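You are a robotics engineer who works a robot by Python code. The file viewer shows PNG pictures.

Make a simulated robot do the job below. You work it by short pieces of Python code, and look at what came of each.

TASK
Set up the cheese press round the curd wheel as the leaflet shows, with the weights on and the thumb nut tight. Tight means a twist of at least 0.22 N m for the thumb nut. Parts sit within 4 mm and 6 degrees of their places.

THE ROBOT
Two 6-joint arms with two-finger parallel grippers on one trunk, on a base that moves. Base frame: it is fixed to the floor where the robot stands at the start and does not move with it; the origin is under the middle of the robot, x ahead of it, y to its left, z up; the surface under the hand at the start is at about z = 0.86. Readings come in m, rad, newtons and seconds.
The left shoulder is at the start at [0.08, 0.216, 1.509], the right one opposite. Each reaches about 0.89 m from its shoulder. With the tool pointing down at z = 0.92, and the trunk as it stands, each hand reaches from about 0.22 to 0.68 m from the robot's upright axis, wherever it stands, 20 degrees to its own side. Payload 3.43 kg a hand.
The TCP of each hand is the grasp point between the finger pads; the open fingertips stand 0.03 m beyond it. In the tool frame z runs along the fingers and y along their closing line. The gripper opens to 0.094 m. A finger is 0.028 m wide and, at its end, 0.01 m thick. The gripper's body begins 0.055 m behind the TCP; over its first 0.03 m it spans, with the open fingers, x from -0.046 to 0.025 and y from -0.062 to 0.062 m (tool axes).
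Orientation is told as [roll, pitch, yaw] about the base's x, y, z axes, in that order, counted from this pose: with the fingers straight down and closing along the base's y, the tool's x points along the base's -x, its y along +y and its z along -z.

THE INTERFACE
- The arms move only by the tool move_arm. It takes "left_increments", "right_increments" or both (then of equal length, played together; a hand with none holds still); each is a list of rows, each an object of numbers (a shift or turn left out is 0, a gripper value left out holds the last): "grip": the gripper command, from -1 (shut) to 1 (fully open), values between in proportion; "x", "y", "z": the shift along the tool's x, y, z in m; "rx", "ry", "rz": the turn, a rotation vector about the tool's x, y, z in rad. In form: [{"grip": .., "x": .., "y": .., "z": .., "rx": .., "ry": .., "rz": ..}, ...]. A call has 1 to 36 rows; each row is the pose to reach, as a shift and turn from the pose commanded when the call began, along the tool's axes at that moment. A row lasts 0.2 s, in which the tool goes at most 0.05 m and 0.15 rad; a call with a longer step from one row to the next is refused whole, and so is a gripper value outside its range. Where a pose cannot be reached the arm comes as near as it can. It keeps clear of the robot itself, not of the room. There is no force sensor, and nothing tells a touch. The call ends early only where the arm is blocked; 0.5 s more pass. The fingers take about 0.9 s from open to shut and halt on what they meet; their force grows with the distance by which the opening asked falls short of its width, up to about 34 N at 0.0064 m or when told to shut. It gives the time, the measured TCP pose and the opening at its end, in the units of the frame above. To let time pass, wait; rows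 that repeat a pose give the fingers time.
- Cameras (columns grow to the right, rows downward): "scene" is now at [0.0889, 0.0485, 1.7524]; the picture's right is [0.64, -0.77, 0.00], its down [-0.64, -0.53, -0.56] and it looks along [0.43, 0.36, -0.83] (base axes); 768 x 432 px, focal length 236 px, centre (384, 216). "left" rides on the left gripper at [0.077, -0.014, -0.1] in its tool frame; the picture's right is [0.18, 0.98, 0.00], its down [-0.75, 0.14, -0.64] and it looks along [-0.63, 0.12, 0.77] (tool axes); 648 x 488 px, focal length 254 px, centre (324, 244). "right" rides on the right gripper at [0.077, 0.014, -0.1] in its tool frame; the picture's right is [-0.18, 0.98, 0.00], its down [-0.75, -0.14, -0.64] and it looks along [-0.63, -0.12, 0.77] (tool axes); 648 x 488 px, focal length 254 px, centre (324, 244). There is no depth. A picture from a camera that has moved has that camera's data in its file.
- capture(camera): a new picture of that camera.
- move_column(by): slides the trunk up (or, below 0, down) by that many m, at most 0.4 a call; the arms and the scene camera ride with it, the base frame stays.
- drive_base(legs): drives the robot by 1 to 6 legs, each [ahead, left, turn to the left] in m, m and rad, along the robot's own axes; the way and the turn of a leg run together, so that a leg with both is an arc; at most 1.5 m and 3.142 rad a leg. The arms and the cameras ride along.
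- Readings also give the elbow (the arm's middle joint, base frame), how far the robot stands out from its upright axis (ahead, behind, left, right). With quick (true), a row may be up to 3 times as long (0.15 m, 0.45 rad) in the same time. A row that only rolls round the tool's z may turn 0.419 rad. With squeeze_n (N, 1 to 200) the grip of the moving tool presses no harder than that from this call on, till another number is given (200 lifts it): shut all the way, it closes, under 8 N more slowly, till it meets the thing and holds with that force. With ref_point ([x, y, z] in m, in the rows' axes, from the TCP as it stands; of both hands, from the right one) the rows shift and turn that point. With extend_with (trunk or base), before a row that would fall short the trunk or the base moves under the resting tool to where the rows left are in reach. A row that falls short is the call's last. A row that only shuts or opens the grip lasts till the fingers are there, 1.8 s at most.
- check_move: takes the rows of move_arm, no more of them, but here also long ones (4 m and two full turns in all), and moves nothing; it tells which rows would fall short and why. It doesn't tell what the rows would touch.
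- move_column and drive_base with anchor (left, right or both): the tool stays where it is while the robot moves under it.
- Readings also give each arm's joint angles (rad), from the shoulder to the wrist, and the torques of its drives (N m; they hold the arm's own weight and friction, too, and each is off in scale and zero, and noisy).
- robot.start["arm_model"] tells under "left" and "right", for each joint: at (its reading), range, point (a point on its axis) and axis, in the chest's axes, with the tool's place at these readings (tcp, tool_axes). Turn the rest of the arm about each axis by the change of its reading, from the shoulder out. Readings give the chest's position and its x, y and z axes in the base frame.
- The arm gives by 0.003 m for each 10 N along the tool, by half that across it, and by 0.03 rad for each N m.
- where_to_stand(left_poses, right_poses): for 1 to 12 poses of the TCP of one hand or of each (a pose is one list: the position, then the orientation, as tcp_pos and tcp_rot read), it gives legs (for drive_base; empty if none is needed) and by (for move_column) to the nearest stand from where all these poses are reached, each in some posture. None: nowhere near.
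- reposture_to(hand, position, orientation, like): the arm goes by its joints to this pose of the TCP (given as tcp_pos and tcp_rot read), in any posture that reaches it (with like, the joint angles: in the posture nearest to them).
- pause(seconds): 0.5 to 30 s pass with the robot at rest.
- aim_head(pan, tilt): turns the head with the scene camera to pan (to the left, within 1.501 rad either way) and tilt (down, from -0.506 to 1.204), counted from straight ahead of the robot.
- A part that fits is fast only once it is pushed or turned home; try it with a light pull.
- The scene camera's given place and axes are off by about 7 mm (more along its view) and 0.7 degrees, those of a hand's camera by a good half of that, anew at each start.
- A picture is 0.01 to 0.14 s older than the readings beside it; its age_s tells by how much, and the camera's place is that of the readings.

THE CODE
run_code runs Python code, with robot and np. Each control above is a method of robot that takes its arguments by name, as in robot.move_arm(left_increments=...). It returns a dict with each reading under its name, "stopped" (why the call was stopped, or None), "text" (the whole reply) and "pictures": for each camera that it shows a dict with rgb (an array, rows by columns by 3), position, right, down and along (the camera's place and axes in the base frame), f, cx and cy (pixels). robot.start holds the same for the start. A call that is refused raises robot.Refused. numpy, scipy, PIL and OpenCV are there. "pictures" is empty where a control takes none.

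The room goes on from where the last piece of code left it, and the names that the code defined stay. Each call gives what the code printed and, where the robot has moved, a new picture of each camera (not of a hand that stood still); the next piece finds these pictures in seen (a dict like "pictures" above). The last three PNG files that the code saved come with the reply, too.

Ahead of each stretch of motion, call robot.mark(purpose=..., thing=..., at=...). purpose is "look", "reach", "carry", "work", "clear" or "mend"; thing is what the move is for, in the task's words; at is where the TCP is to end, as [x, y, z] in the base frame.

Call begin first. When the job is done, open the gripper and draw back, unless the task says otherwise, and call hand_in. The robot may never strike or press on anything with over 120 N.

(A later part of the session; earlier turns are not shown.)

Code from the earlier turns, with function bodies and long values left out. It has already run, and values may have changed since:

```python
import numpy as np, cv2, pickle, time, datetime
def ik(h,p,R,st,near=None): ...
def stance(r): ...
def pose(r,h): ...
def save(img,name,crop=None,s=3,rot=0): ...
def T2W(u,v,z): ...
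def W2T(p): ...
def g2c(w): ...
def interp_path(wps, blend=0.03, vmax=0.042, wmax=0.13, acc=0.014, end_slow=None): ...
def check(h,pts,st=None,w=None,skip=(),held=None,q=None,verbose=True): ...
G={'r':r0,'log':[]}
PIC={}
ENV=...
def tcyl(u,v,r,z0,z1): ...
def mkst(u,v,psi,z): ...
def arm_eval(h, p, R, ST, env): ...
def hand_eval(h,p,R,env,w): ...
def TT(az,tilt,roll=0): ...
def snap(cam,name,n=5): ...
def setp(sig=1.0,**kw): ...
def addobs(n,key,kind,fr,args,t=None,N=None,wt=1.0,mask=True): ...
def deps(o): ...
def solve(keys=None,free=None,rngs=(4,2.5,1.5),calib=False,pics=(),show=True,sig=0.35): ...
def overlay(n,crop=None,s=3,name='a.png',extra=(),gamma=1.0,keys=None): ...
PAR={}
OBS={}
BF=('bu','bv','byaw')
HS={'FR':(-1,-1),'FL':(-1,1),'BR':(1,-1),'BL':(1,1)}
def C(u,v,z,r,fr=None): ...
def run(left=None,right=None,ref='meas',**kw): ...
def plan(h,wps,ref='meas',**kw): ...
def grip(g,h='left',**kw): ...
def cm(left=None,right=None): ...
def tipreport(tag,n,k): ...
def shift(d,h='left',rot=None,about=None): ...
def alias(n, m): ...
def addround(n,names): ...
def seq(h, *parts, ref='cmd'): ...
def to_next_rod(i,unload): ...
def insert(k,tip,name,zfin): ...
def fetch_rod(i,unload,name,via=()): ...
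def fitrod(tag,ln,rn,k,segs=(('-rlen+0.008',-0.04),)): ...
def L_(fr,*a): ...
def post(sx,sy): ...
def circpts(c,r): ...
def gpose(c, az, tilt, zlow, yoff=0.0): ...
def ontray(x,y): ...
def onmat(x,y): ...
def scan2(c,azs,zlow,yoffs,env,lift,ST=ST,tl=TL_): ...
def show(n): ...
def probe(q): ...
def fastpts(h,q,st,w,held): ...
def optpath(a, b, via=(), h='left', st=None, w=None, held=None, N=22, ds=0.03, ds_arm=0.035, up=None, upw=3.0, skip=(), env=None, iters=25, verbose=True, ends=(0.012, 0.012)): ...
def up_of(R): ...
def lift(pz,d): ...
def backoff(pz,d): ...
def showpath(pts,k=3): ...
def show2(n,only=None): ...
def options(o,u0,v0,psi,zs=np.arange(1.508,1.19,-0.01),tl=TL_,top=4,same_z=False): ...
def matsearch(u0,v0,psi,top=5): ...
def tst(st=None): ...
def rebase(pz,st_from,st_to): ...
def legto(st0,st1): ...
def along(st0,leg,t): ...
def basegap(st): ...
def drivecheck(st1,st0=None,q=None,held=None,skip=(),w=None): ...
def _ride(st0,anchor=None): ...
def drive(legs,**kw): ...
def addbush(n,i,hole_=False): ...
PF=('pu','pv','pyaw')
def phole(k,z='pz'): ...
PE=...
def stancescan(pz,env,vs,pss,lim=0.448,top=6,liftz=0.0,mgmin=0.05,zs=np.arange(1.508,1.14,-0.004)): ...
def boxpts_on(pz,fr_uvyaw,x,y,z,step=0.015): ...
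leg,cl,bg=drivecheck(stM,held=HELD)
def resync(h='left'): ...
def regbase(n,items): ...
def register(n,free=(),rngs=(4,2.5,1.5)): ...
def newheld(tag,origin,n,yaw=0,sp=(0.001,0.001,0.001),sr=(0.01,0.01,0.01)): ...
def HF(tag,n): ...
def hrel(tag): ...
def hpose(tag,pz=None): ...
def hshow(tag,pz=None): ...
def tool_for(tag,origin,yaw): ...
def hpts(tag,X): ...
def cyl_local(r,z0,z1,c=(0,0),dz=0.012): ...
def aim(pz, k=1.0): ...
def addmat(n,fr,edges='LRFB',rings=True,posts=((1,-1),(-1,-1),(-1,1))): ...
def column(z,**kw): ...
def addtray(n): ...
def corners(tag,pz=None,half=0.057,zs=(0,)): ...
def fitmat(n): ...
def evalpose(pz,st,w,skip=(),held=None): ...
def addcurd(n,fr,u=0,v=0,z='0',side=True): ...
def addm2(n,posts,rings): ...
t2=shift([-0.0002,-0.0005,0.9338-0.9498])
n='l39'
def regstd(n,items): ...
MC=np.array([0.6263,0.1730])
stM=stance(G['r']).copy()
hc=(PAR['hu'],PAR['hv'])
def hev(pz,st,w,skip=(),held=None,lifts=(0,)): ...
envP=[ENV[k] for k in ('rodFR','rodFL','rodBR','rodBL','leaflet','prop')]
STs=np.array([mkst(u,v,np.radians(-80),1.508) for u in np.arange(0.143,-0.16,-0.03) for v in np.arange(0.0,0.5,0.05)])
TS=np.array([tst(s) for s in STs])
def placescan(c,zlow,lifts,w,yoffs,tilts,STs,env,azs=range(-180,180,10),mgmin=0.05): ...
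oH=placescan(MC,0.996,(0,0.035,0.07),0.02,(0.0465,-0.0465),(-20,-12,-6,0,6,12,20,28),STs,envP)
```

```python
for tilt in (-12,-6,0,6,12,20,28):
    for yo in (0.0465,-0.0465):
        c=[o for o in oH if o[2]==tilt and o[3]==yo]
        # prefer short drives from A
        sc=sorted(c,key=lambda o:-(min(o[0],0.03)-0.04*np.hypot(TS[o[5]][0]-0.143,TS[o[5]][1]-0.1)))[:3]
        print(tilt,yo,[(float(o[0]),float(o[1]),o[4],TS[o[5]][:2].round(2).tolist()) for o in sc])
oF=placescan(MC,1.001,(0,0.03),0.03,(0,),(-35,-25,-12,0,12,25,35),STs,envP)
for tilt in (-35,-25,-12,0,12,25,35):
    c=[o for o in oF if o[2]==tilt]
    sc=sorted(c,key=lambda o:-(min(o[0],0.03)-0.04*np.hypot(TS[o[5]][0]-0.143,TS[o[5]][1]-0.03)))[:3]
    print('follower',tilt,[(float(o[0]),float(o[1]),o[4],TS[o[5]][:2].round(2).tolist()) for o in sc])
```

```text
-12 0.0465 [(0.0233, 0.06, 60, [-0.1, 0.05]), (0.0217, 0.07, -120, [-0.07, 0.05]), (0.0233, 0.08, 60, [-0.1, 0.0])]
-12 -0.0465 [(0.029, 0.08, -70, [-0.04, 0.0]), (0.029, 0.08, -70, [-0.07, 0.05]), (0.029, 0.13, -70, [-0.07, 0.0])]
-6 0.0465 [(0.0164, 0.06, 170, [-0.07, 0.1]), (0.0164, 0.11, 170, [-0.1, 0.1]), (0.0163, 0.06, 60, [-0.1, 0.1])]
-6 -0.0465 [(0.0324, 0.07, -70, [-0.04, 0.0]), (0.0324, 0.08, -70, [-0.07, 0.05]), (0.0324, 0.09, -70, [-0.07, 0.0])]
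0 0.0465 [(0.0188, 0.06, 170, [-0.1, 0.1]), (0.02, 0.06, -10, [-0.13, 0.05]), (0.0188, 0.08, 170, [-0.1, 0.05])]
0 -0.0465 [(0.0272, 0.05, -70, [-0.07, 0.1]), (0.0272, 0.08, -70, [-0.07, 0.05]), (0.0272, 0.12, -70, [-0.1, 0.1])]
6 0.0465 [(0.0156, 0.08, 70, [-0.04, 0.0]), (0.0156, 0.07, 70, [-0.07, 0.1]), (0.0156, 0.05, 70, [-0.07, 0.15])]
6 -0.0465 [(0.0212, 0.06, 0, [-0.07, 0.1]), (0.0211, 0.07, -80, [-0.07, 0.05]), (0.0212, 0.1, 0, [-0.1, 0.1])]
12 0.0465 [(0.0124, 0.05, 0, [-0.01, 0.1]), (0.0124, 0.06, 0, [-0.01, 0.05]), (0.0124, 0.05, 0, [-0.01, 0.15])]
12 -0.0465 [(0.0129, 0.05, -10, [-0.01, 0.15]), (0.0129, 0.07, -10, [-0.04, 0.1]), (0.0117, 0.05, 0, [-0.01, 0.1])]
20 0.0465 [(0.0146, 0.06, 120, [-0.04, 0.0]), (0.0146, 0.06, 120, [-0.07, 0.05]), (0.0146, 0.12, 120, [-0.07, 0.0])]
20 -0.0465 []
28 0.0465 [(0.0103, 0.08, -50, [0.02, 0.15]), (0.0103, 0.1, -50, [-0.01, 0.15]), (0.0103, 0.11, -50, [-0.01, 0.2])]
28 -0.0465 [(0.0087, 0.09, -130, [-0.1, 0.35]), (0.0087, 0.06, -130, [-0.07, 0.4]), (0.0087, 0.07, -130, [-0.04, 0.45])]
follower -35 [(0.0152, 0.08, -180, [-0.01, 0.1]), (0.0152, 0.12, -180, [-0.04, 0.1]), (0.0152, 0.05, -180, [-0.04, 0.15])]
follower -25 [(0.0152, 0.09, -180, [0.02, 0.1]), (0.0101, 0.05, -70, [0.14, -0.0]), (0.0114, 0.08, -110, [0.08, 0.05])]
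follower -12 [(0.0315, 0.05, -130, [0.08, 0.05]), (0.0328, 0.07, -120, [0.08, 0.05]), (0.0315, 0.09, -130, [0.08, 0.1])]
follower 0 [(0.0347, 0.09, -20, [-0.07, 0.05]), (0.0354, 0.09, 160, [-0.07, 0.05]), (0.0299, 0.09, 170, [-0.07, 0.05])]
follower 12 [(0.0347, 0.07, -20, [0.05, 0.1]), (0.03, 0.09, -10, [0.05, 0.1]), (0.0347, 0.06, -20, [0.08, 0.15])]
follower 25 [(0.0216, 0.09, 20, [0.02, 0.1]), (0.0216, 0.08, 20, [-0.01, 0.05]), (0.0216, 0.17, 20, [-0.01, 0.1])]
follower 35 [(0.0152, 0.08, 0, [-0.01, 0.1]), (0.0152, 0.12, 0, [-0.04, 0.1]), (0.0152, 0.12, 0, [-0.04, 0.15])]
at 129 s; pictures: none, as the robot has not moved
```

```python
envK=[ENV[k] for k in ('rodFR','rodFL','rodBR','rodBL','leaflet','prop','wall','rack')]
STa=np.array([mkst(u,v,np.radians(-80),z) for u in (0.143,0.11,0.08) for v in (0.0,0.03,0.06,0.1,0.14) for z in (1.508,1.48)]); TA=np.array([tst(s) for s in STa])
print([basegap(s) for s in STa[::2]])
oK=placescan(hc,0.926,(0,0.03),0.03,(0.0465,-0.0465),(-6,0,6),STa,envK)
for tilt in (-6,0,6):
    c=[o for o in oK if o[2]==tilt and o[3]<0 and TA[o[5]][3]>1.5]
    for i in sorted({o[5] for o in c}): print('hoop',tilt,TA[i][[0,1,3]].round(2),[(o[4],float(o[1])) for o in c if o[5]==i and o[0]>0.04])
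fc=(PAR['fu'],PAR['fv']); tl=(-25,-20,-16,-12,12,16,20,25)
oG=placescan(fc,0.880,(0,0.02),0.04,(0,),tl,STa,envK)
oF=placescan(MC,1.005,(0,0.03),0.03,(0,),tl,STs,envP)
for tilt in tl:
    sc=sorted([o for o in oG if o[2]==tilt and TA[o[5]][3]>1.5],reverse=True)[:2]
    print('F pick',tilt,[(float(o[0]),float(o[1]),o[4],TA[o[5]][[0,1,3]].round(2).tolist()) for o in sc])
    sc=sorted([o for o in oF if o[2]==tilt],key=lambda o:-(min(o[0],0.03)-0.04*np.hypot(TS[o[5]][0]-0.143,TS[o[5]][1]-0.03)))[:2]
    print('     place',[(float(o[0]),float(o[1]),o[4],TS[o[5]][:2].round(2).tolist()) for o in sc])
```

```text
[np.float64(0.025), np.float64(0.024), np.float64(0.024), np.float64(0.023), np.float64(0.023), np.float64(0.058), np.float64(0.057), np.float64(0.057), np.float64(0.056), np.float64(0.056), np.float64(0.088), np.float64(0.087), np.float64(0.087), np.float64(0.086), np.float64(0.086)]
hoop -6 [ 0.14 -0.    1.51] [(-180, 0.07), (10, 0.1), (20, 0.17), (30, 0.25), (40, 0.32), (50, 0.38), (140, 0.09), (170, 0.15)]
hoop -6 [0.14 0.03 1.51] [(20, 0.09), (30, 0.16), (40, 0.23), (50, 0.29), (60, 0.33), (70, 0.37), (120, 0.34), (130, 0.23)]
hoop -6 [0.14 0.06 1.51] [(30, 0.06), (40, 0.13), (50, 0.18), (60, 0.23), (70, 0.26), (80, 0.28), (90, 0.28), (100, 0.27), (110, 0.25), (120, 0.21), (130, 0.16)]
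hoop -6 [0.14 0.1  1.51] [(60, 0.07), (70, 0.1), (80, 0.11), (90, 0.11), (100, 0.1), (110, 0.07)]
hoop -6 [0.11 0.   1.51] [(50, 0.11), (60, 0.16), (70, 0.2), (80, 0.23), (90, 0.25), (100, 0.24), (110, 0.23), (120, 0.2), (130, 0.16), (140, 0.1)]
hoop -6 [0.11 0.03 1.51] [(60, 0.07), (70, 0.11), (80, 0.14), (90, 0.15), (100, 0.14), (110, 0.12), (120, 0.09)]
hoop 0 [ 0.14 -0.    1.51] [(-20, 0.07), (-10, 0.14), (0, 0.21), (10, 0.27), (20, 0.33), (30, 0.37), (110, 0.34), (120, 0.29), (130, 0.23), (140, 0.08)]
hoop 0 [0.14 0.03 1.51] [(-10, 0.05), (0, 0.12), (10, 0.18), (20, 0.23), (30, 0.28), (40, 0.32), (50, 0.34), (60, 0.35), (70, 0.35), (80, 0.34), (90, 0.31), (100, 0.27), (110, 0.23), (120, 0.17), (130, 0.11)]
hoop 0 [0.14 0.06 1.51] [(10, 0.08), (20, 0.13), (30, 0.17), (40, 0.21), (50, 0.23), (60, 0.24), (70, 0.23), (80, 0.22), (90, 0.19), (100, 0.15), (110, 0.1)]
hoop 0 [0.14 0.1  1.51] [(50, 0.06), (60, 0.07), (70, 0.06)]
hoop 0 [0.11 0.   1.51] [(20, 0.06), (30, 0.11), (40, 0.15), (50, 0.18), (60, 0.2), (70, 0.2), (80, 0.19), (90, 0.17), (100, 0.14), (110, 0.09)]
hoop 0 [0.11 0.03 1.51] [(40, 0.06), (50, 0.08), (60, 0.1), (70, 0.1), (80, 0.09), (90, 0.06)]
hoop 6 [ 0.14 -0.    1.51] [(-40, 0.12), (-30, 0.19), (-20, 0.27), (-10, 0.33), (90, 0.34), (100, 0.27), (110, 0.2), (120, 0.13)]
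hoop 6 [0.14 0.03 1.51] [(-30, 0.11), (-20, 0.18), (-10, 0.24), (0, 0.3), (10, 0.34), (70, 0.33), (80, 0.28), (90, 0.22), (100, 0.15), (110, 0.08)]
hoop 6 [0.14 0.06 1.51] [(-20, 0.08), (-10, 0.14), (0, 0.2), (10, 0.24), (20, 0.27), (30, 0.28), (40, 0.28), (50, 0.27), (60, 0.24), (70, 0.2), (80, 0.15), (90, 0.08)]
hoop 6 [0.14 0.1  1.51] [(10, 0.08), (20, 0.1), (30, 0.11), (40, 0.11), (50, 0.09), (60, 0.06)]
hoop 6 [0.11 0.   1.51] [(-10, 0.07), (0, 0.13), (10, 0.18), (20, 0.21), (30, 0.24), (40, 0.25), (50, 0.24), (60, 0.22), (70, 0.19), (80, 0.14), (90, 0.09)]
hoop 6 [0.11 0.03 1.51] [(10, 0.09), (20, 0.12), (30, 0.14), (40, 0.15), (50, 0.14), (60, 0.11), (70, 0.08)]
F pick -25 [(0.0268, 0.06, 10, [0.11, 0.06, 1.51]), (0.0258, 0.09, -30, [0.14, 0.06, 1.51])]
     place [(0.0133, 0.08, -110, [0.08, 0.05]), (0.0133, 0.06, -110, [0.08, 0.0])]
F pick -20 [(0.0287, 0.08, 10, [0.14, 0.14, 1.51]), (0.0267, 0.08, -30, [0.14, 0.1, 1.51])]
     place [(0.0218, 0.05, -140, [0.08, 0.05]), (0.0217, 0.11, -110, [0.08, 0.05])]
F pick -16 [(0.0282, 0.07, -10, [0.14, 0.14, 1.51]), (0.0243, 0.06, -10, [0.11, 0.1, 1.51])]
     place [(0.0301, 0.1, -120, [0.08, 0.05]), (0.0296, 0.07, -130, [0.08, 0.05])]
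F pick -12 [(0.02, 0.07, 10, [0.11, 0.14, 1.51]), (0.0178, 0.06, 10, [0.08, 0.1, 1.51])]
     place [(0.0341, 0.05, -130, [0.08, 0.05]), (0.0328, 0.07, -120, [0.08, 0.05])]
F pick 12 [(0.02, 0.07, -170, [0.11, 0.14, 1.51]), (0.0178, 0.06, -170, [0.08, 0.1, 1.51])]
     place [(0.0347, 0.07, -20, [0.05, 0.1]), (0.03, 0.09, -10, [0.05, 0.1])]
F pick 16 [(0.0282, 0.07, 170, [0.14, 0.14, 1.51]), (0.0243, 0.06, 170, [0.11, 0.1, 1.51])]
     place [(0.0351, 0.07, -20, [0.02, 0.1]), (0.0351, 0.11, -20, [0.05, 0.15])]
F pick 20 [(0.0287, 0.08, -170, [0.14, 0.14, 1.51]), (0.0247, 0.11, 160, [0.14, 0.1, 1.51])]
     place [(0.0283, 0.07, -20, [0.05, 0.15]), (0.0283, 0.08, -20, [-0.01, 0.1])]
F pick 25 [(0.0268, 0.06, -170, [0.11, 0.06, 1.51]), (0.0248, 0.09, 160, [0.14, 0.06, 1.51])]
     place [(0.022, 0.09, 20, [0.02, 0.1]), (0.022, 0.08, 20, [-0.01, 0.05])]
at 129 s; pictures: none, as the robot has not moved
```

```python
stA=mkst(0.14,0.06,np.radians(-80),1.508)
gH=gpose(hc,55,-3,0.926,-0.0465); print('grasp',W2T(gH[0]),hev(gH,stA,0.03,('hoop',),lifts=(0,0.05,0.1,0.15)))
for P in [(0.77,0.06,1.13),(0.76,0.04,1.14),(0.78,0.04,1.12),(0.79,0.06,1.10),(0.78,0.08,1.11)]:
  for az,tl_ in ((45,3),(30,5),(55,0)):
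    pz=(T2W(*P),TT(az,tl_)); m,c=evalpose(pz,stM,0.05)
    if c: print(P,az,round(m,2),c,'->',W2T(rebase(pz,stM,stA)[0]).round(3))
```

```text
grasp [ 0.8667 -0.2425  0.9567] (0.108, (0.0599, 'elbow', 'leaflet'))
(0.77, 0.06, 1.13) 45 0.11 (0.0333, 'fing', 'rodBR') -> [ 0.899 -0.22   1.13 ]
(0.77, 0.06, 1.13) 30 0.13 (0.0382, 'fing', 'rodBR') -> [ 0.899 -0.22   1.13 ]
(0.77, 0.06, 1.13) 55 0.1 (0.0332, 'fing', 'rodBR') -> [ 0.899 -0.22   1.13 ]
(0.76, 0.04, 1.14) 45 0.08 (0.0382, 'fing', 'rodBR') -> [ 0.889 -0.24   1.14 ]
(0.76, 0.04, 1.14) 30 0.1 (0.0371, 'fing', 'rodBR') -> [ 0.889 -0.24   1.14 ]
(0.76, 0.04, 1.14) 55 0.08 (0.0394, 'fing', 'rodBR') -> [ 0.889 -0.24   1.14 ]
(0.78, 0.04, 1.12) 45 0.19 (0.0497, 'fing', 'rodBR') -> [ 0.909 -0.24   1.12 ]
(0.78, 0.04, 1.12) 30 0.2 (0.051, 'fing', 'rodBR') -> [ 0.909 -0.24   1.12 ]
(0.78, 0.04, 1.12) 55 0.18 (0.0515, 'fing', 'rodBR') -> [ 0.909 -0.24   1.12 ]
(0.79, 0.06, 1.1) 45 0.25 (0.0415, 'body', 'rodBR') -> [ 0.919 -0.22   1.1  ]
(0.79, 0.06, 1.1) 30 0.26 (0.0464, 'body', 'rodBR') -> [ 0.919 -0.22   1.1  ]
(0.79, 0.06, 1.1) 55 0.24 (0.0432, 'body', 'rodBR') -> [ 0.919 -0.22   1.1  ]
(0.78, 0.08, 1.11) 45 0.17 (0.0421, 'fing', 'rodBR') -> [ 0.909 -0.2    1.11 ]
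(0.78, 0.08, 1.11) 30 0.18 (0.0499, 'fing', 'rodBR') -> [ 0.909 -0.2    1.11 ]
(0.78, 0.08, 1.11) 55 0.16 (0.0387, 'fing', 'rodBR') -> [ 0.909 -0.2    1.11 ]
at 129 s; pictures: none, as the robot has not moved
```

```python
P1=(T2W(0.765,0.04,1.13),TT(45,2))
a0=shift([0,0,-0.0015]); a1=lift(a0,0.05)
via=[(T2W(0.70,0.172,1.10),TT(8,12)),(T2W(0.775,0.13,1.12),TT(25,8))]
wp=optpath(a1,P1,via=via,w=0.07,ds=0.028,iters=40)
pts=[(a0[0],a0[1],None),(a0[0],a0[1],1.0)]+interp_path([(a0[0],a0[1],None),a1+(None,0.025)]+wp,blend=0.02)
for i,(p,R,g) in enumerate(pts):
    if i>1: pts[i]=(p,R,1.0 if W2T(p)[2]<1.025 else g2c(0.036))
check('left',pts[2:],skip=('curd',)); showpath(pts,2); print([round(x[2],1) for x in pts[1:]]); cm(pts)
drivecheck(stA,q=ik('left',*P1,stM)[0],w=0.036)
```

```text
optpath it 3 cost 1.22 len 0.27
left rows 11 joint margin (0.091, 5, array([ 1.082 ,  0.4372,  1.6011, -0.1048, -1.9158,  0.5737])) max dq (0.18, 5) 
  clear [(0.0263, 'body', 'rodFL', 0), (0.0265, 'body', 'rodFR', 0), (0.0267, 'body', 'rodBL', 3), (0.0294, 'body', 'rodBR', 4), (0.0306, 'fing', 'post1', 0)]
    [0.622 0.172 0.986] lean  12 toward    2, cam side -178
    [0.622 0.172 1.002] lean  12 toward    2, cam side -178
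    [0.63  0.173 1.052] lean  12 toward    5, cam side -174
    [0.694 0.174 1.095] lean  11 toward   10, cam side -169
    [0.752 0.127 1.111] lean   7 toward   31, cam side -156
    [0.77  0.064 1.125] lean   4 toward   23, cam side -142
    [0.765 0.04  1.13 ] lean   2 toward   45, cam side -135
    [0.765 0.04  1.13 ] lean   2 toward   45, cam side -135
[1.0, 1.0, -0.2, -0.2, -0.2, -0.2, -0.2, -0.2, -0.2, -0.2, -0.2, -0.2]
every row is in reach
leg [ 0.296  0.079 -0.003] left (0.0458, 'fing', 'rodBR', np.float64(0.0)) right (0.2356, 'body', 'tripod') base 0.027
at 129 s; pictures: scene
```

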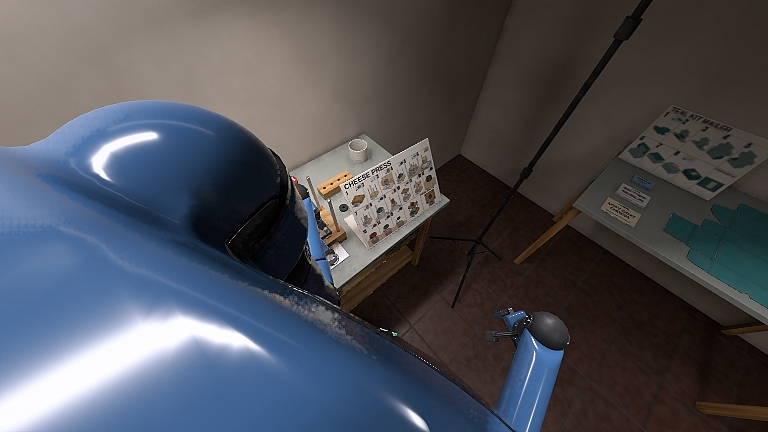

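```python
for i,(p,R,g) in enumerate(pts):
    if i>1: pts[i]=(p,R,1.0 if W2T(p)[2]<1.06 else g2c(0.036))
robot.mark(purpose='reach',thing='hoop',at=[float(x) for x in gH[0]])
r=run(left=pts)
snap('left','l40'); save(PIC['l40'],'b.png',(0,0,648,340),2)
if not r.get('stopped'):
    resync()
    leg,cl,gap=drivecheck(stA,st0=stM)
    assert cl>0.03 and gap>0.02
    r=drive([leg])
    snap('left','l41')
    overlay('l41',(0,0,648,340),2,'a.png',extra=[C('hu','hv','hz','hR'),C('hu','hv','tz','hR'),C('fu','fv','fz','fr_'),C('fu','fv','fkz','fkr'),C('gru','grv','grz','grr')])
```

```text
left T [0.7643 0.0413 1.1303] vs aim mm [-0.7  1.3  0.3] vs cmd [-0.7  1.3  0.3] rot mrad [ 3.6 -2.2 -6.4] w 0.0669 chest z 1.5079 t 132.9
leg [ 0.296  0.08  -0.003] left (0.0296, 'fing', 'rodBR', np.float64(0.0)) right (0.2356, 'body', 'tripod') base 0.027
Traceback (most recent call last):
  File "code133", line 10, in <module>
    assert cl>0.03 and gap>0.02
           ^^^^^^^^^^^^^^^^^^^^
AssertionError
at 133 s; pictures: scene, left, b.png
```

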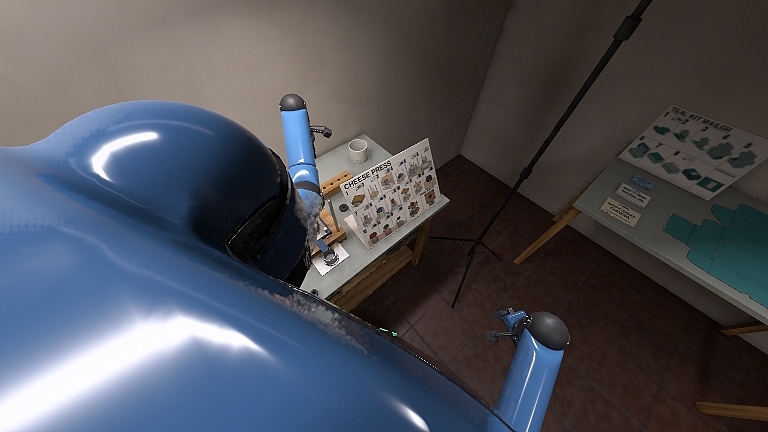

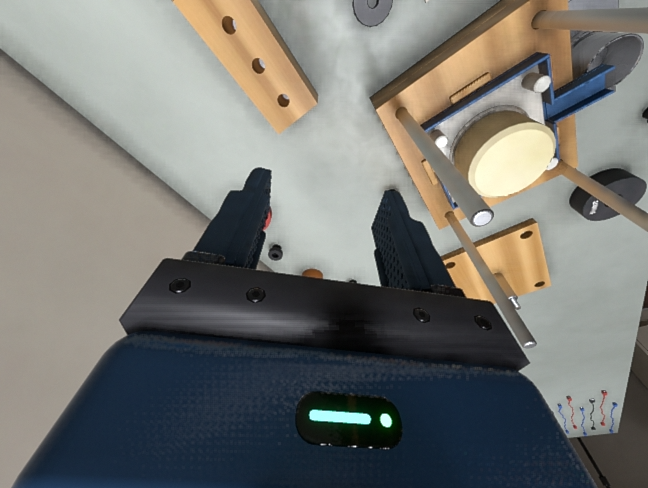

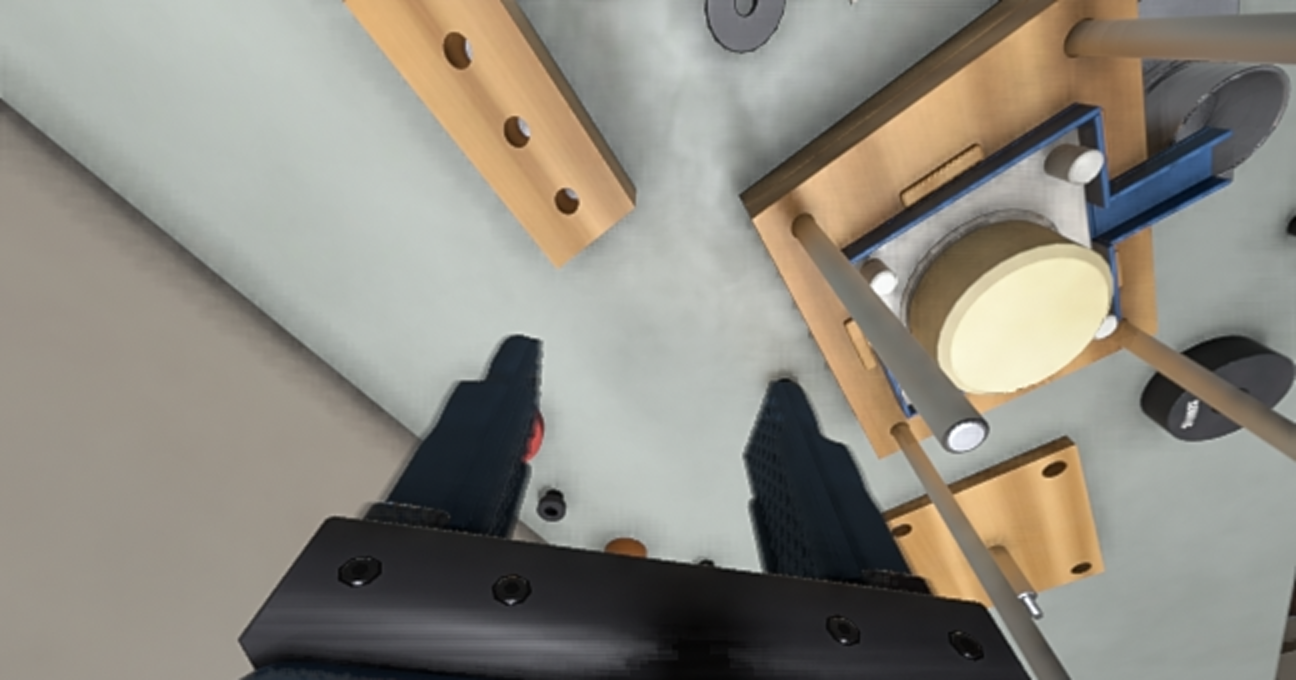

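```python
n='l40'
setp(c2u=(0.6268,0.002),c2v=(0.1727,0.002),c2z=(0.934,0.003))
addobs(n,'bR','line',BF,('-0.07','-by','bz','bx','-by','bz')); addobs(n,'bB','line',BF,('bx','-by','bz','bx','0.07','bz'))
addobs(n,'bl','circ',None,('blu','blv','blz','blr')); addobs(n,'n','arc',None,('nu','nv','nz','nr'),(0,360)); addobs(n,'b2','circ',None,('b2u','b2v','bsz','bsR'))
for nm,e in (('k1',('-kx','-ky','kz','-kx','ky','kz')),('k2',('kx','-0.02','kz','kx','ky','kz')),('k3',('-kx','ky','kz','kx','ky','kz'))): addobs(n,nm,'line',('ku','kv','kyaw'),e)
addobs(n,'pF','line',PF,PE['F']); addobs(n,'pL','line',PF,('-px','py','pz','0.02','py','pz'))
solve(lambda k:k[0]==n,free=[],pics=[n]); print([round(PAR[n+'_%d'%i]*1000,1) for i in range(6)])
addcurd(n,None,'c2u','c2v','c2z',side=False); addobs(n,'c_far','arc',None,('c2u','c2v','c2z+cuh','cur-cuc'),(120,240))
addm2(n,((-1,-1),),())
solve(lambda k:k[0]==n and k[1][:2]=='c_',free=['c2u','c2v','c2z'])
overlay(n,(360,0,648,260),4,'a.png',extra=[C('%d*hx'%HS[k][0],'%d*hy'%HS[k][1],1.121,'rr',BF) for k in HS])
r=drive([leg])
snap('left','l41')
overlay('l41',(0,0,648,340),2,'b.png',extra=[C('hu','hv','hz','hR'),C('hu','hv','tz','hR'),C('fu','fv','fz','fr_'),C('fu','fv','fkz','fkr'),C('gru','grv','grz','grr')])
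print(G['r']['left_gripper_width'])
```

```text
edges 253 median |res| px 0.14 bad: [(('l40', 'n'), 19, 0.7)]

[0.4, -0.1, -0.7, -0.5, -0.3, -0.6]
edges 129 median |res| px 0.48 bad: [(('l40', 'c_bot'), 25, 1.4)]
c2u=0.6277(0.2)  c2v=0.1709(0.4)  c2z=0.9374(0.6)
stance [  0.1385   0.0609 -80.0122   1.5099] left T [ 0.8927 -0.2393  1.1305] vs cmd [ 1.  -0.4 -1.7] [-1.4 -2.2  2. ] t 138.0
0.036
at 138 s; pictures: scene, right, left, a.png, b.png
```

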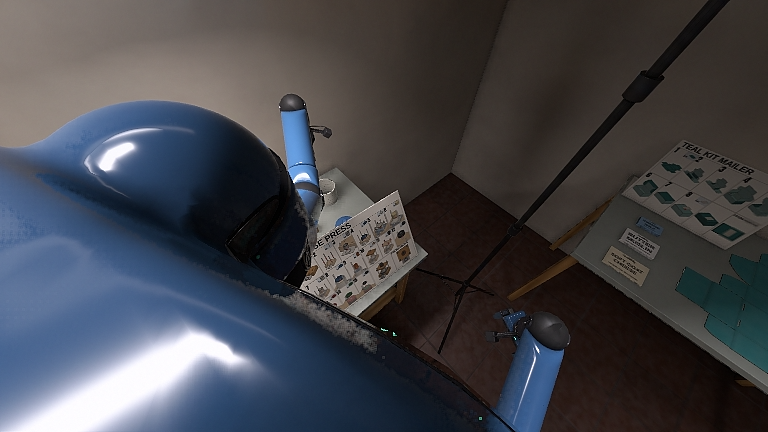

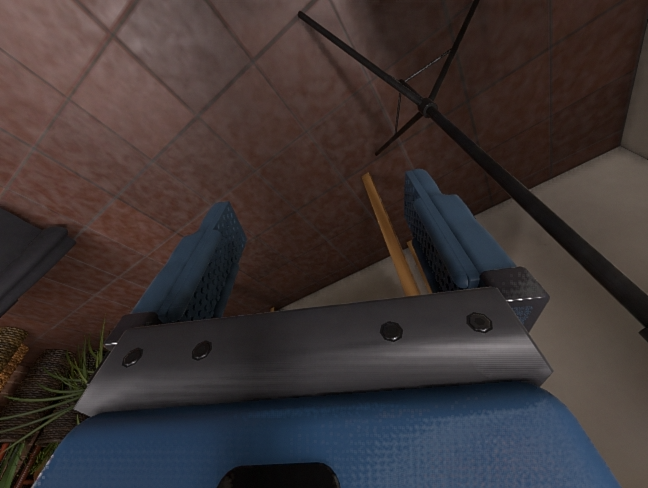

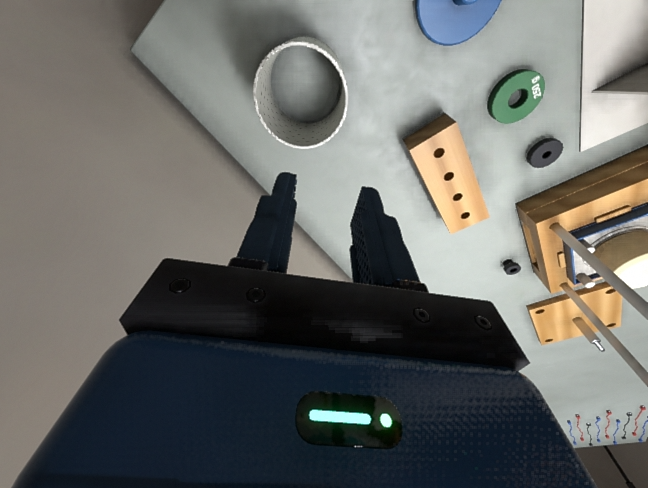

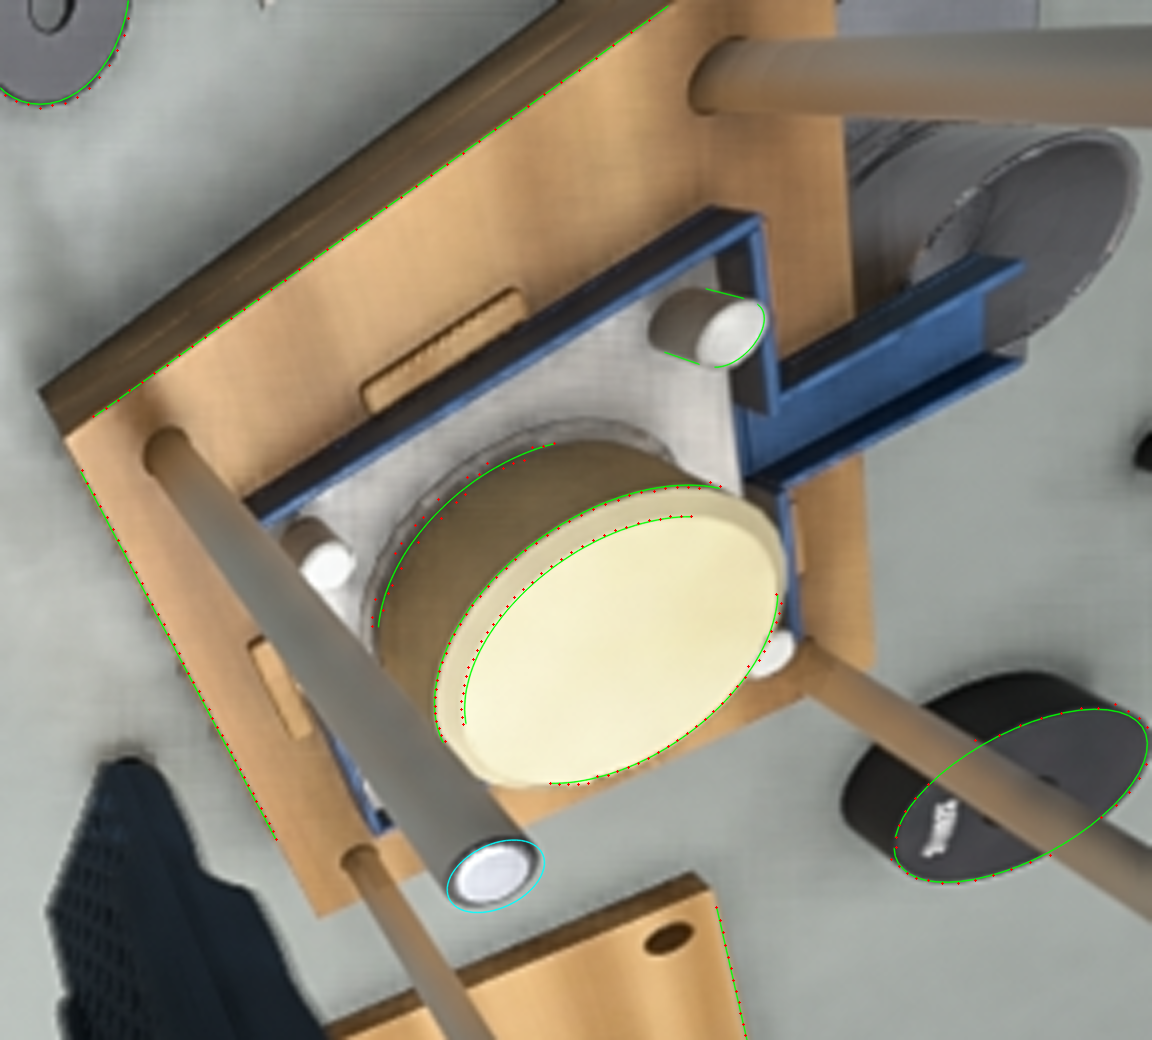

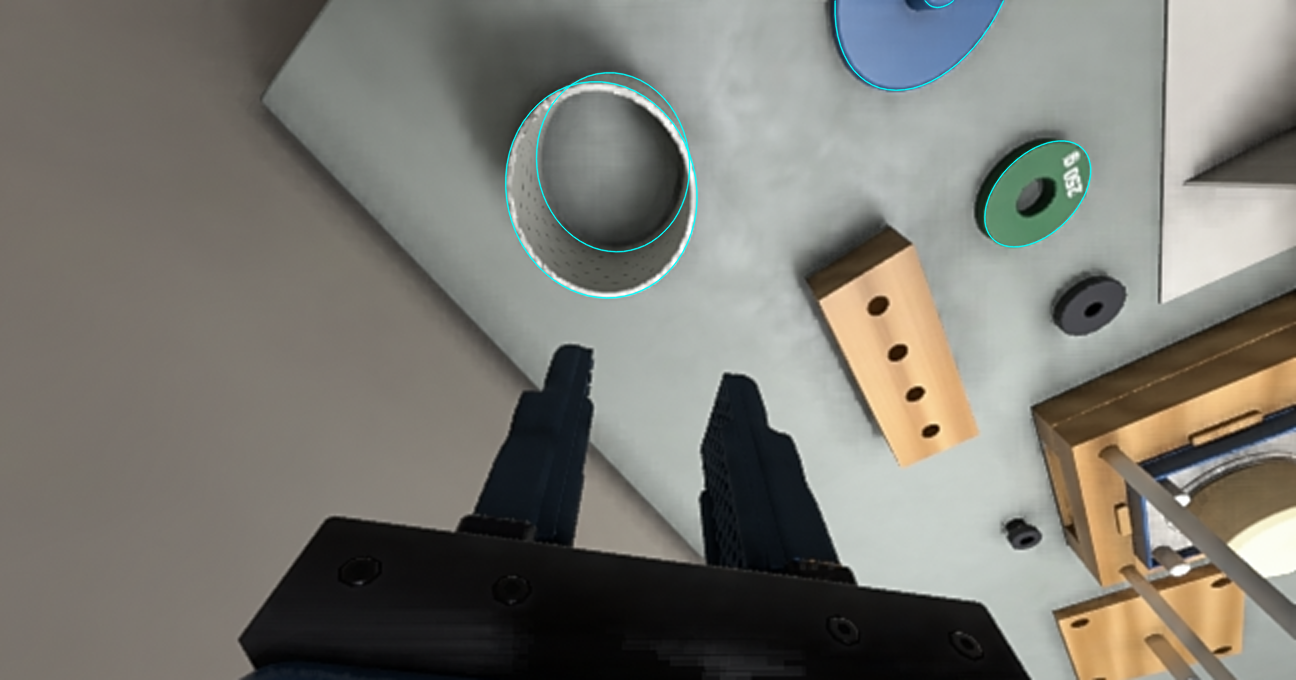

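```python
n='l41'
addobs(n,'gr','circ',None,('gru','grv','grz','grr')); addobs(n,'n','circ',None,('nu','nv','nz','nr')); addobs(n,'fo','arc',None,('fu','fv','fz','fr_'),(0,360))
for nm,e in (('k1',('-kx','-ky','kz','-kx','ky','kz')),('k2',('kx','-ky','kz','kx','ky','kz')),('k3',('-kx','ky','kz','kx','ky','kz'))): addobs(n,nm,'line',('ku','kv','kyaw'),e)
addobs(n,'bR','line',BF,('-0.02','-by','bz','bx','-by','bz'))
solve(lambda k:k[0]==n,free=[],pics=[n]); print([round(PAR[n+'_%d'%i]*1000,1) for i in range(6)])
setp(hri=(0.045,0.002))
addobs(n,'h_to','circ',None,('hu','hv','hz','hR')); addobs(n,'h_ti','circ',None,('hu','hv','hz','hri')); addobs(n,'h_bi','circ',None,('hu','hv','tz','hri'),(-20,110),wt=0.3)
print([k for k,o in OBS.items() if 'hu' in deps(o)])
solve(lambda k:'hu' in deps(OBS[k]),free=['hu','hv','hz','hR','hri'],rngs=(1.5,1.2,1.0))
overlay(n,(240,25,360,160),8,'a.png')
```

```text
edges 209 median |res| px 0.26 bad: []

[0.2, -0.8, 0.9, 1.0, 0.7, 0.1]
[('l2', 'hoop_top'), ('l2', 'hoop_s1'), ('l2', 'hoop_s-1'), ('l1', 'hoop_top'), ('l1', 'hoop_s-1'), ('l3', 'hoop_top'), ('l10', 'hoop_top'), ('l10', 'hoop_s1'), ('l10', 'hoop_s-1'), ('l12', 'hoop_top'), ('l12', 'hoop_s1'), ('l12', 'hoop_s-1'), ('s1', 'hoop_top'), ('l22', 'hoop_top'), ('l41', 'h_to'), ('l41', 'h_ti'), ('l41', 'h_bi')]
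edges 345 median |res| px 0.14 bad: []
hR=0.0482(0.0)  hri=0.0451(0.1)  hu=0.9044(0.1)  hv=-0.2699(0.1)  hz=0.9444(0.1)
at 138 s; pictures: a.png
```

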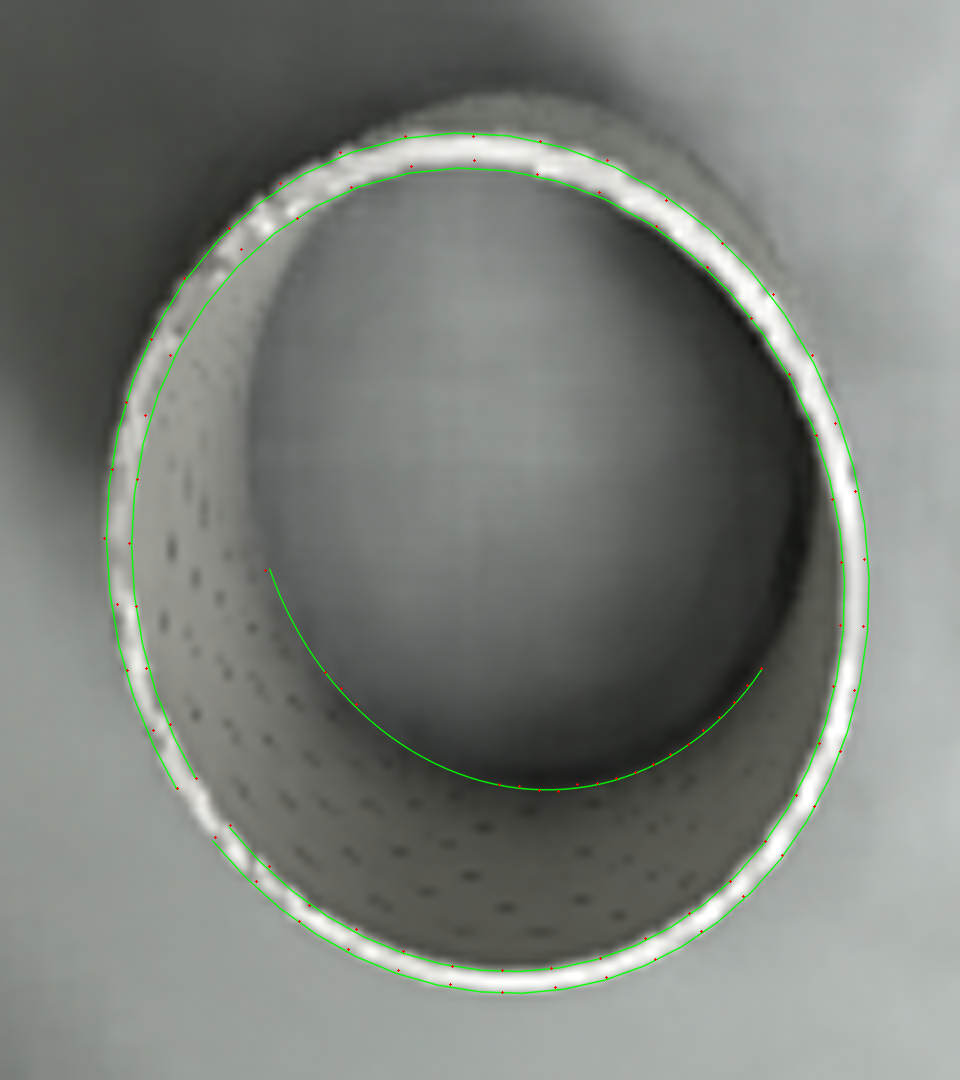

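```python
hc=(PAR['hu'],PAR['hv']); resync()
gH=gpose(hc,55,-3,0.9245,-0.0454)
tg=(gH[0]+T2W(-0.0002,0.0005,0),gH[1])
pts=plan('left',[lift(tg,0.05)+(None,),tg+(None,0.016)],blend=0.03)
mg,cl,dq,q=check('left',pts,skip=('hoop',))
assert mg>0.04 and cl>0.02
r=run(left=pts,squeeze_n=200)
p,R=pose(G['r'],'left'); e=R.T@(gH[0]-p); print('offset in tool axes mm',e*1000)
if np.abs(e).max()<0.003:
    r=grip(-1.0)
snap('left','l42')
overlay('l42',(0,0,648,340),2,'a.png',extra=[C('hu','hv','hz','hR'),C('hu','hv','tz','hR'),C('hu','hv','hz','hri')])
```

```text
left rows 8 joint margin (0.153, 0, array([ 0.9288,  0.7271,  1.137 , -0.0253, -1.8546,  1.2622])) max dq (0.09, 2) 
  clear [(0.0645, 'fing', 'table', 7), (0.0657, 'elbow', 'leaflet', 4), (0.0674, 'upper', 'leaflet', 3), (0.0776, 'fing', 'rack', 7), (0.0862, 'fore', 'leaflet', 5)]
left T [ 0.8682 -0.2419  0.954 ] vs aim mm [ 0.8  0.8 -1.2] vs cmd [ 0.8  0.8 -1.2] rot mrad [ 4.8  2.7 -5.2] w 0.036 chest z 1.508 t 139.9
offset in tool axes mm [ 1.4799 -0.3073 -1.1206]
width 0.0039 T [ 0.8685 -0.242   0.9542]
at 141 s; pictures: scene, left, a.png
```

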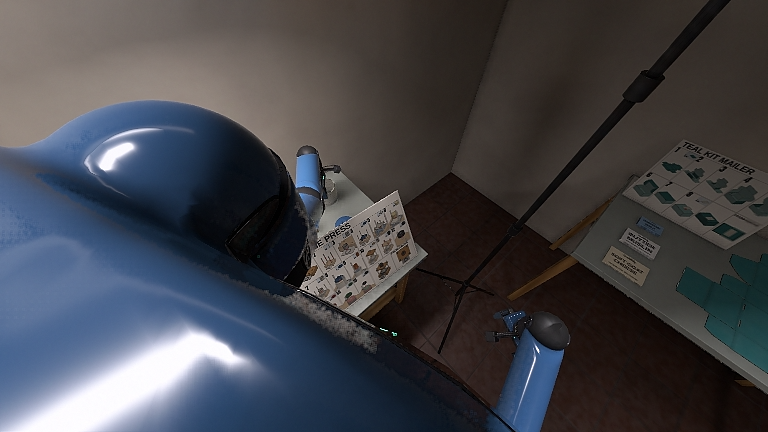

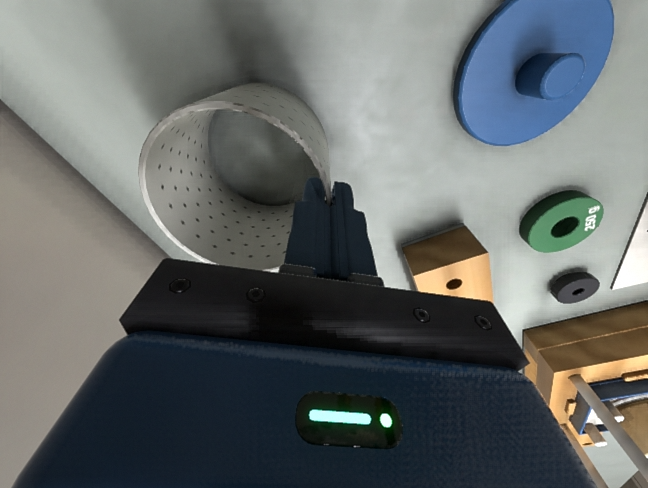

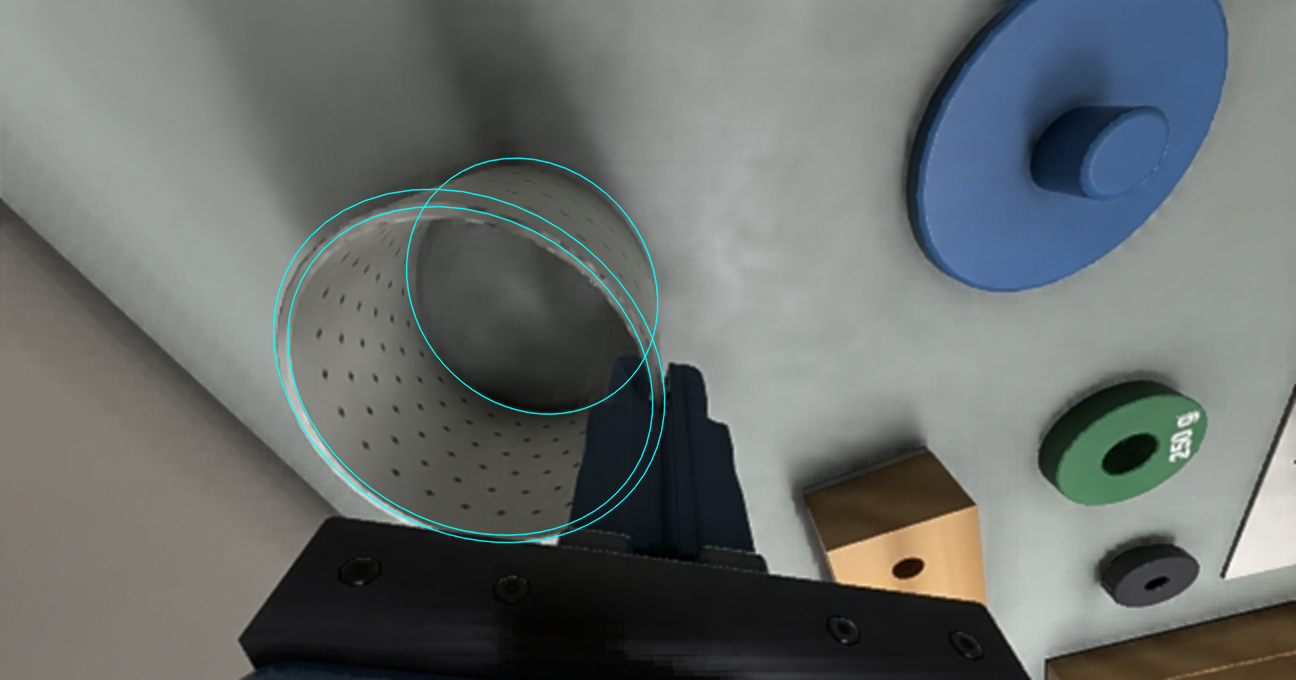

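```python
n='l42'
addobs(n,'gr','circ',None,('gru','grv','grz','grr')); addobs(n,'n','circ',None,('nu','nv','nz','nr')); addobs(n,'fo','arc',None,('fu','fv','fz','fr_'),(0,360)); addobs(n,'fk','circ',None,('fu','fv','fkz','fkr-0.0005'))
for s in (1,-1): addobs(n,'fks%d'%s,'sil',None,('fu','fv','fkr','fz','fkz',s),(0.15,0.85))
addobs(n,'k1','line',('ku','kv','kyaw'),('-kx','-ky','kz','-kx','0','kz')); addobs(n,'k2','line',('ku','kv','kyaw'),('-kx','-ky','kz','kx','-ky','kz'))
solve(lambda k:k[0]==n,free=[],pics=[n]); print([round(PAR[n+'_%d'%i]*1000,1) for i in range(6)])
solve(lambda k:'fu' in deps(OBS[k]),free=['fu','fv','fz','fr_','fkz','fkr'],rngs=(1.5,1.0))
newheld('HO',(hc[0]+0.001,hc[1]+0.0016,PAR['tz']),n,np.radians(55),sp=(0.002,0.001,0.0005),sr=(0.01,0.01,0)); setp(hh=(PAR['hz']-PAR['tz'],0.0003))
def addhoop(n,fr):
    addobs(n,'h_to','circ',fr,(0,0,'hh','hR')); addobs(n,'h_ti','circ',fr,(0,0,'hh','hri')); addobs(n,'h_bo','circ',fr,(0,0,0,'hR'),(110,200)); addobs(n,'h_bi','circ',fr,(0,0,0,'hri'),(-110,20))
addhoop(n,HF('HO',n)); solve(lambda k:k[0]==n and k[1][:2]=='h_',free=['HO'+k for k in 'xyzab'],rngs=(3,1.5,1.0)); hshow('HO',n)
overlay(n,(120,0,648,300),2.5,'a.png')
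ENV.pop('hoop',None)
ENV['follower']=tcyl(PAR['fu'],PAR['fv'],0.0435,0.86,0.87); ENV['knob']=tcyl(PAR['fu'],PAR['fv'],0.011,0.86,0.896)
ENV['green']=tcyl(PAR['gru'],PAR['grv'],0.029,0.86,0.874); ENV['nut']=tcyl(PAR['nu'],PAR['nv'],0.02,0.86,0.874)
held=hpts('HO',cyl_local(0.048,0,0.0843,dz=0.02))
stA2=stance(G['r']).copy(); stA2[3]=1.508
for u0,v0 in ((-0.045,0.03),(-0.06,0.06),(-0.075,0.06),(-0.06,0.04),(-0.09,0.08)):
    stB=mkst(u0,v0,np.radians(-80),1.508)
    for az in (-62,-70,-78):
        b=tool_for('HO',(MC[0],MC[1],0.929),np.radians(az)); print(u0,v0,az,hev(b,stB,0.004,('curd','mat','tray','post0','post1','post2','post3'),held,lifts=(0,0.03,0.068)))
```

```text
edges 200 median |res| px 0.21 bad: [(('l42', 'fk'), 33, 0.7)]

[0.7, -2.4, -0.7, -0.0, -1.5, 1.4]
edges 630 median |res| px 0.24 bad: []
fkr=0.0108(0.0)  fkz=0.8960(0.1)  fr_=0.0435(0.1)  fu=0.7238(0.0)  fv=-0.2472(0.0)  fz=0.8701(0.1)
edges 79 median |res| px 0.19 bad: []
HOa=-0.0146(1.6)  HOb=0.0165(1.1)  HOx=-0.0042(0.1)  HOy=-0.0454(0.1)  HOz=0.0930(0.1)
HO origin [ 0.905  -0.2705  0.8603] axis lean (u,v) mrad [-2.5 21.9] yaw 0.9598
-0.045 0.03 -62 (0.073, (0.004, 'held', 'cleats'))
-0.045 0.03 -70 (0.076, (0.004, 'held', 'cleats'))
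-0.045 0.03 -78 (0.078, (0.004, 'held', 'cleats'))
-0.06 0.06 -62 (0.078, (0.004, 'held', 'cleats'))
-0.06 0.06 -70 (0.082, (0.004, 'held', 'cleats'))
-0.06 0.06 -78 (0.084, (0.004, 'held', 'cleats'))
-0.075 0.06 -62 (0.107, (0.004, 'held', 'cleats'))
-0.075 0.06 -70 (0.111, (0.004, 'held', 'cleats'))
-0.075 0.06 -78 (0.114, (0.004, 'held', 'cleats'))
-0.06 0.04 -62 (0.093, (0.004, 'held', 'cleats'))
-0.06 0.04 -70 (0.096, (0.004, 'held', 'cleats'))
-0.06 0.04 -78 (0.098, (0.004, 'held', 'cleats'))
-0.09 0.08 -62 (0.125, (0.004, 'held', 'cleats'))
-0.09 0.08 -70 (0.13, (0.004, 'held', 'cleats'))
-0.09 0.08 -78 (0.132, (0.004, 'held', 'cleats'))
at 141 s; pictures: a.png
```

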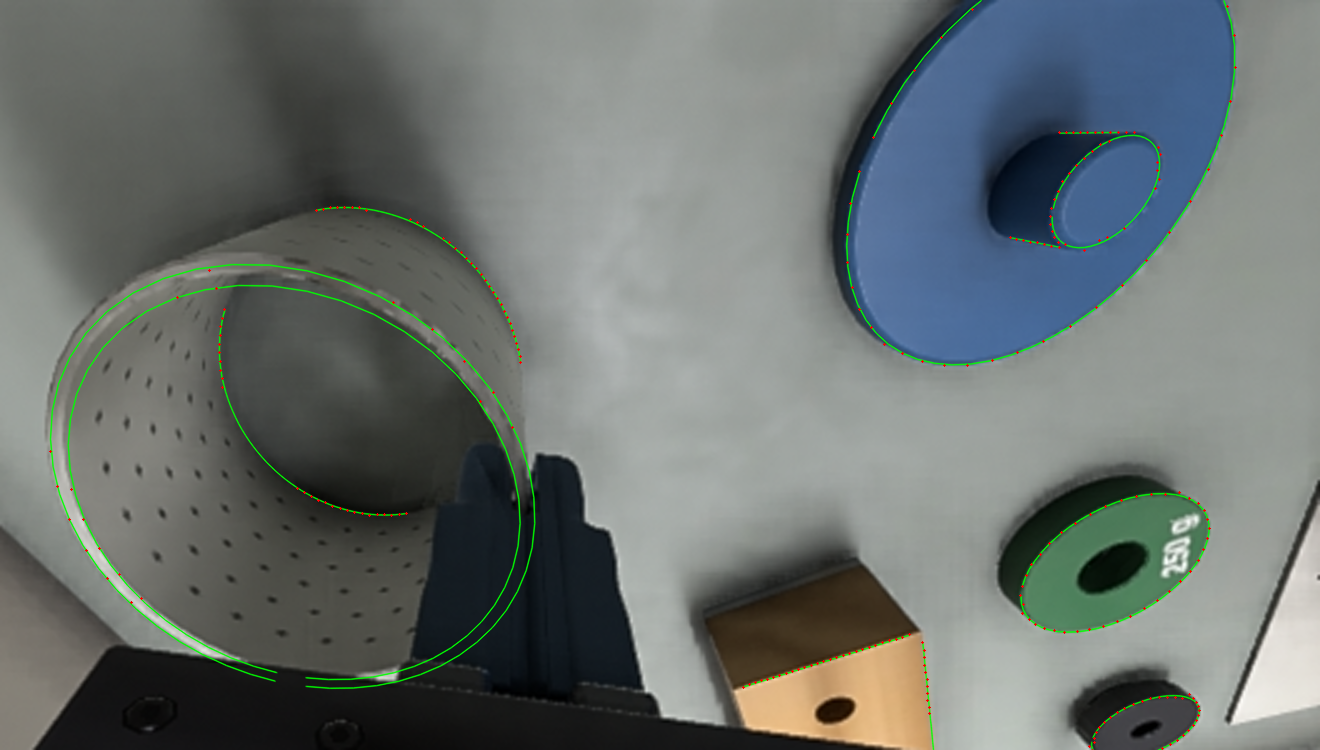

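```python
PAR['HOa']*=0.5; PAR['HOb']*=0.5
held=hpts('HO',cyl_local(0.048,0,0.0843,dz=0.02))
stB=mkst(-0.072,0.06,np.radians(-80),1.508)
b=tool_for('HO',(MC[0],MC[1],0.929),np.radians(-70)); bU=lift(b,0.072)
print(hev(b,stB,0.004,('curd','mat','tray','cleats','post0','post1','post2','post3','spout','base'),held,lifts=(0,0.03,0.072)))
Q=rebase(bU,stB,stA2); print('Q',W2T(Q[0]))
a1=lift(G['cmd']['left'],0.03)
via=[(T2W(0.88,-0.10,1.08),TT(0,-3)),(T2W(0.88,0.08,1.10),TT(-45,-3))]
wp=optpath(a1,Q,via=via,held=held,w=0.004,up=up_of(b[1]),upw=3.0,ds=0.035,iters=30,st=stA2)
pts=plan('left',[a1+(None,0.02)]+wp,blend=0.02)
check('left',pts[1:],held=held,w=0.004); showpath(pts,3); cm(pts)
drivecheck(stB,st0=stA2,q=ik('left',*Q,stA2)[0],held=held,w=0.004)
drivecheck(stB,st0=stA2,q=ik('left',*Q,stA2)[0],held=held,w=0.004,skip=('curd',))
```

```text
(0.093, (0.0285, 'body', 'rodBL'))
Q [0.8789 0.1869 1.0946]
optpath it 2 cost 2.93 len 0.45
left rows 19 joint margin (0.08, 14, array([ 1.5696,  0.5442,  1.3729, -0.0422, -1.9273, -1.028 ])) max dq (0.22, 0) 
  clear [(0.0344, 'held', 'table', 0), (0.0347, 'elbow', 'leaflet', 7), (0.0347, 'upper', 'leaflet', 7), (0.0387, 'held', 'rack', 4), (0.0484, 'elbow', 'rodFR', 15)]
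    [ 0.867 -0.243  0.971] lean   3 toward -125, cam side -125
    [ 0.872 -0.188  1.009] lean   2 toward -155, cam side -140
    [ 0.878 -0.109  1.042] lean   3 toward -178, cam side -162
    [ 0.883 -0.031  1.067] lean   3 toward  163, cam side  176
    [0.887 0.043 1.077] lean   2 toward  138, cam side  154
    [0.884 0.116 1.085] lean   2 toward  115, cam side  132
    [0.88  0.179 1.094] lean   2 toward   98, cam side  113
    [0.879 0.187 1.095] lean   2 toward   95, cam side  110
every row is in reach
leg [-0.038 -0.208  0.   ] left (0.016, 'held', 'curd', np.float64(0.58)) right (0.2351, 'body', 'tripod') base 0.028
leg [-0.038 -0.208  0.   ] left (0.0303, 'held', 'rodBR', np.float64(0.67)) right (0.2351, 'body', 'tripod') base 0.028
at 141 s; pictures: scene
```

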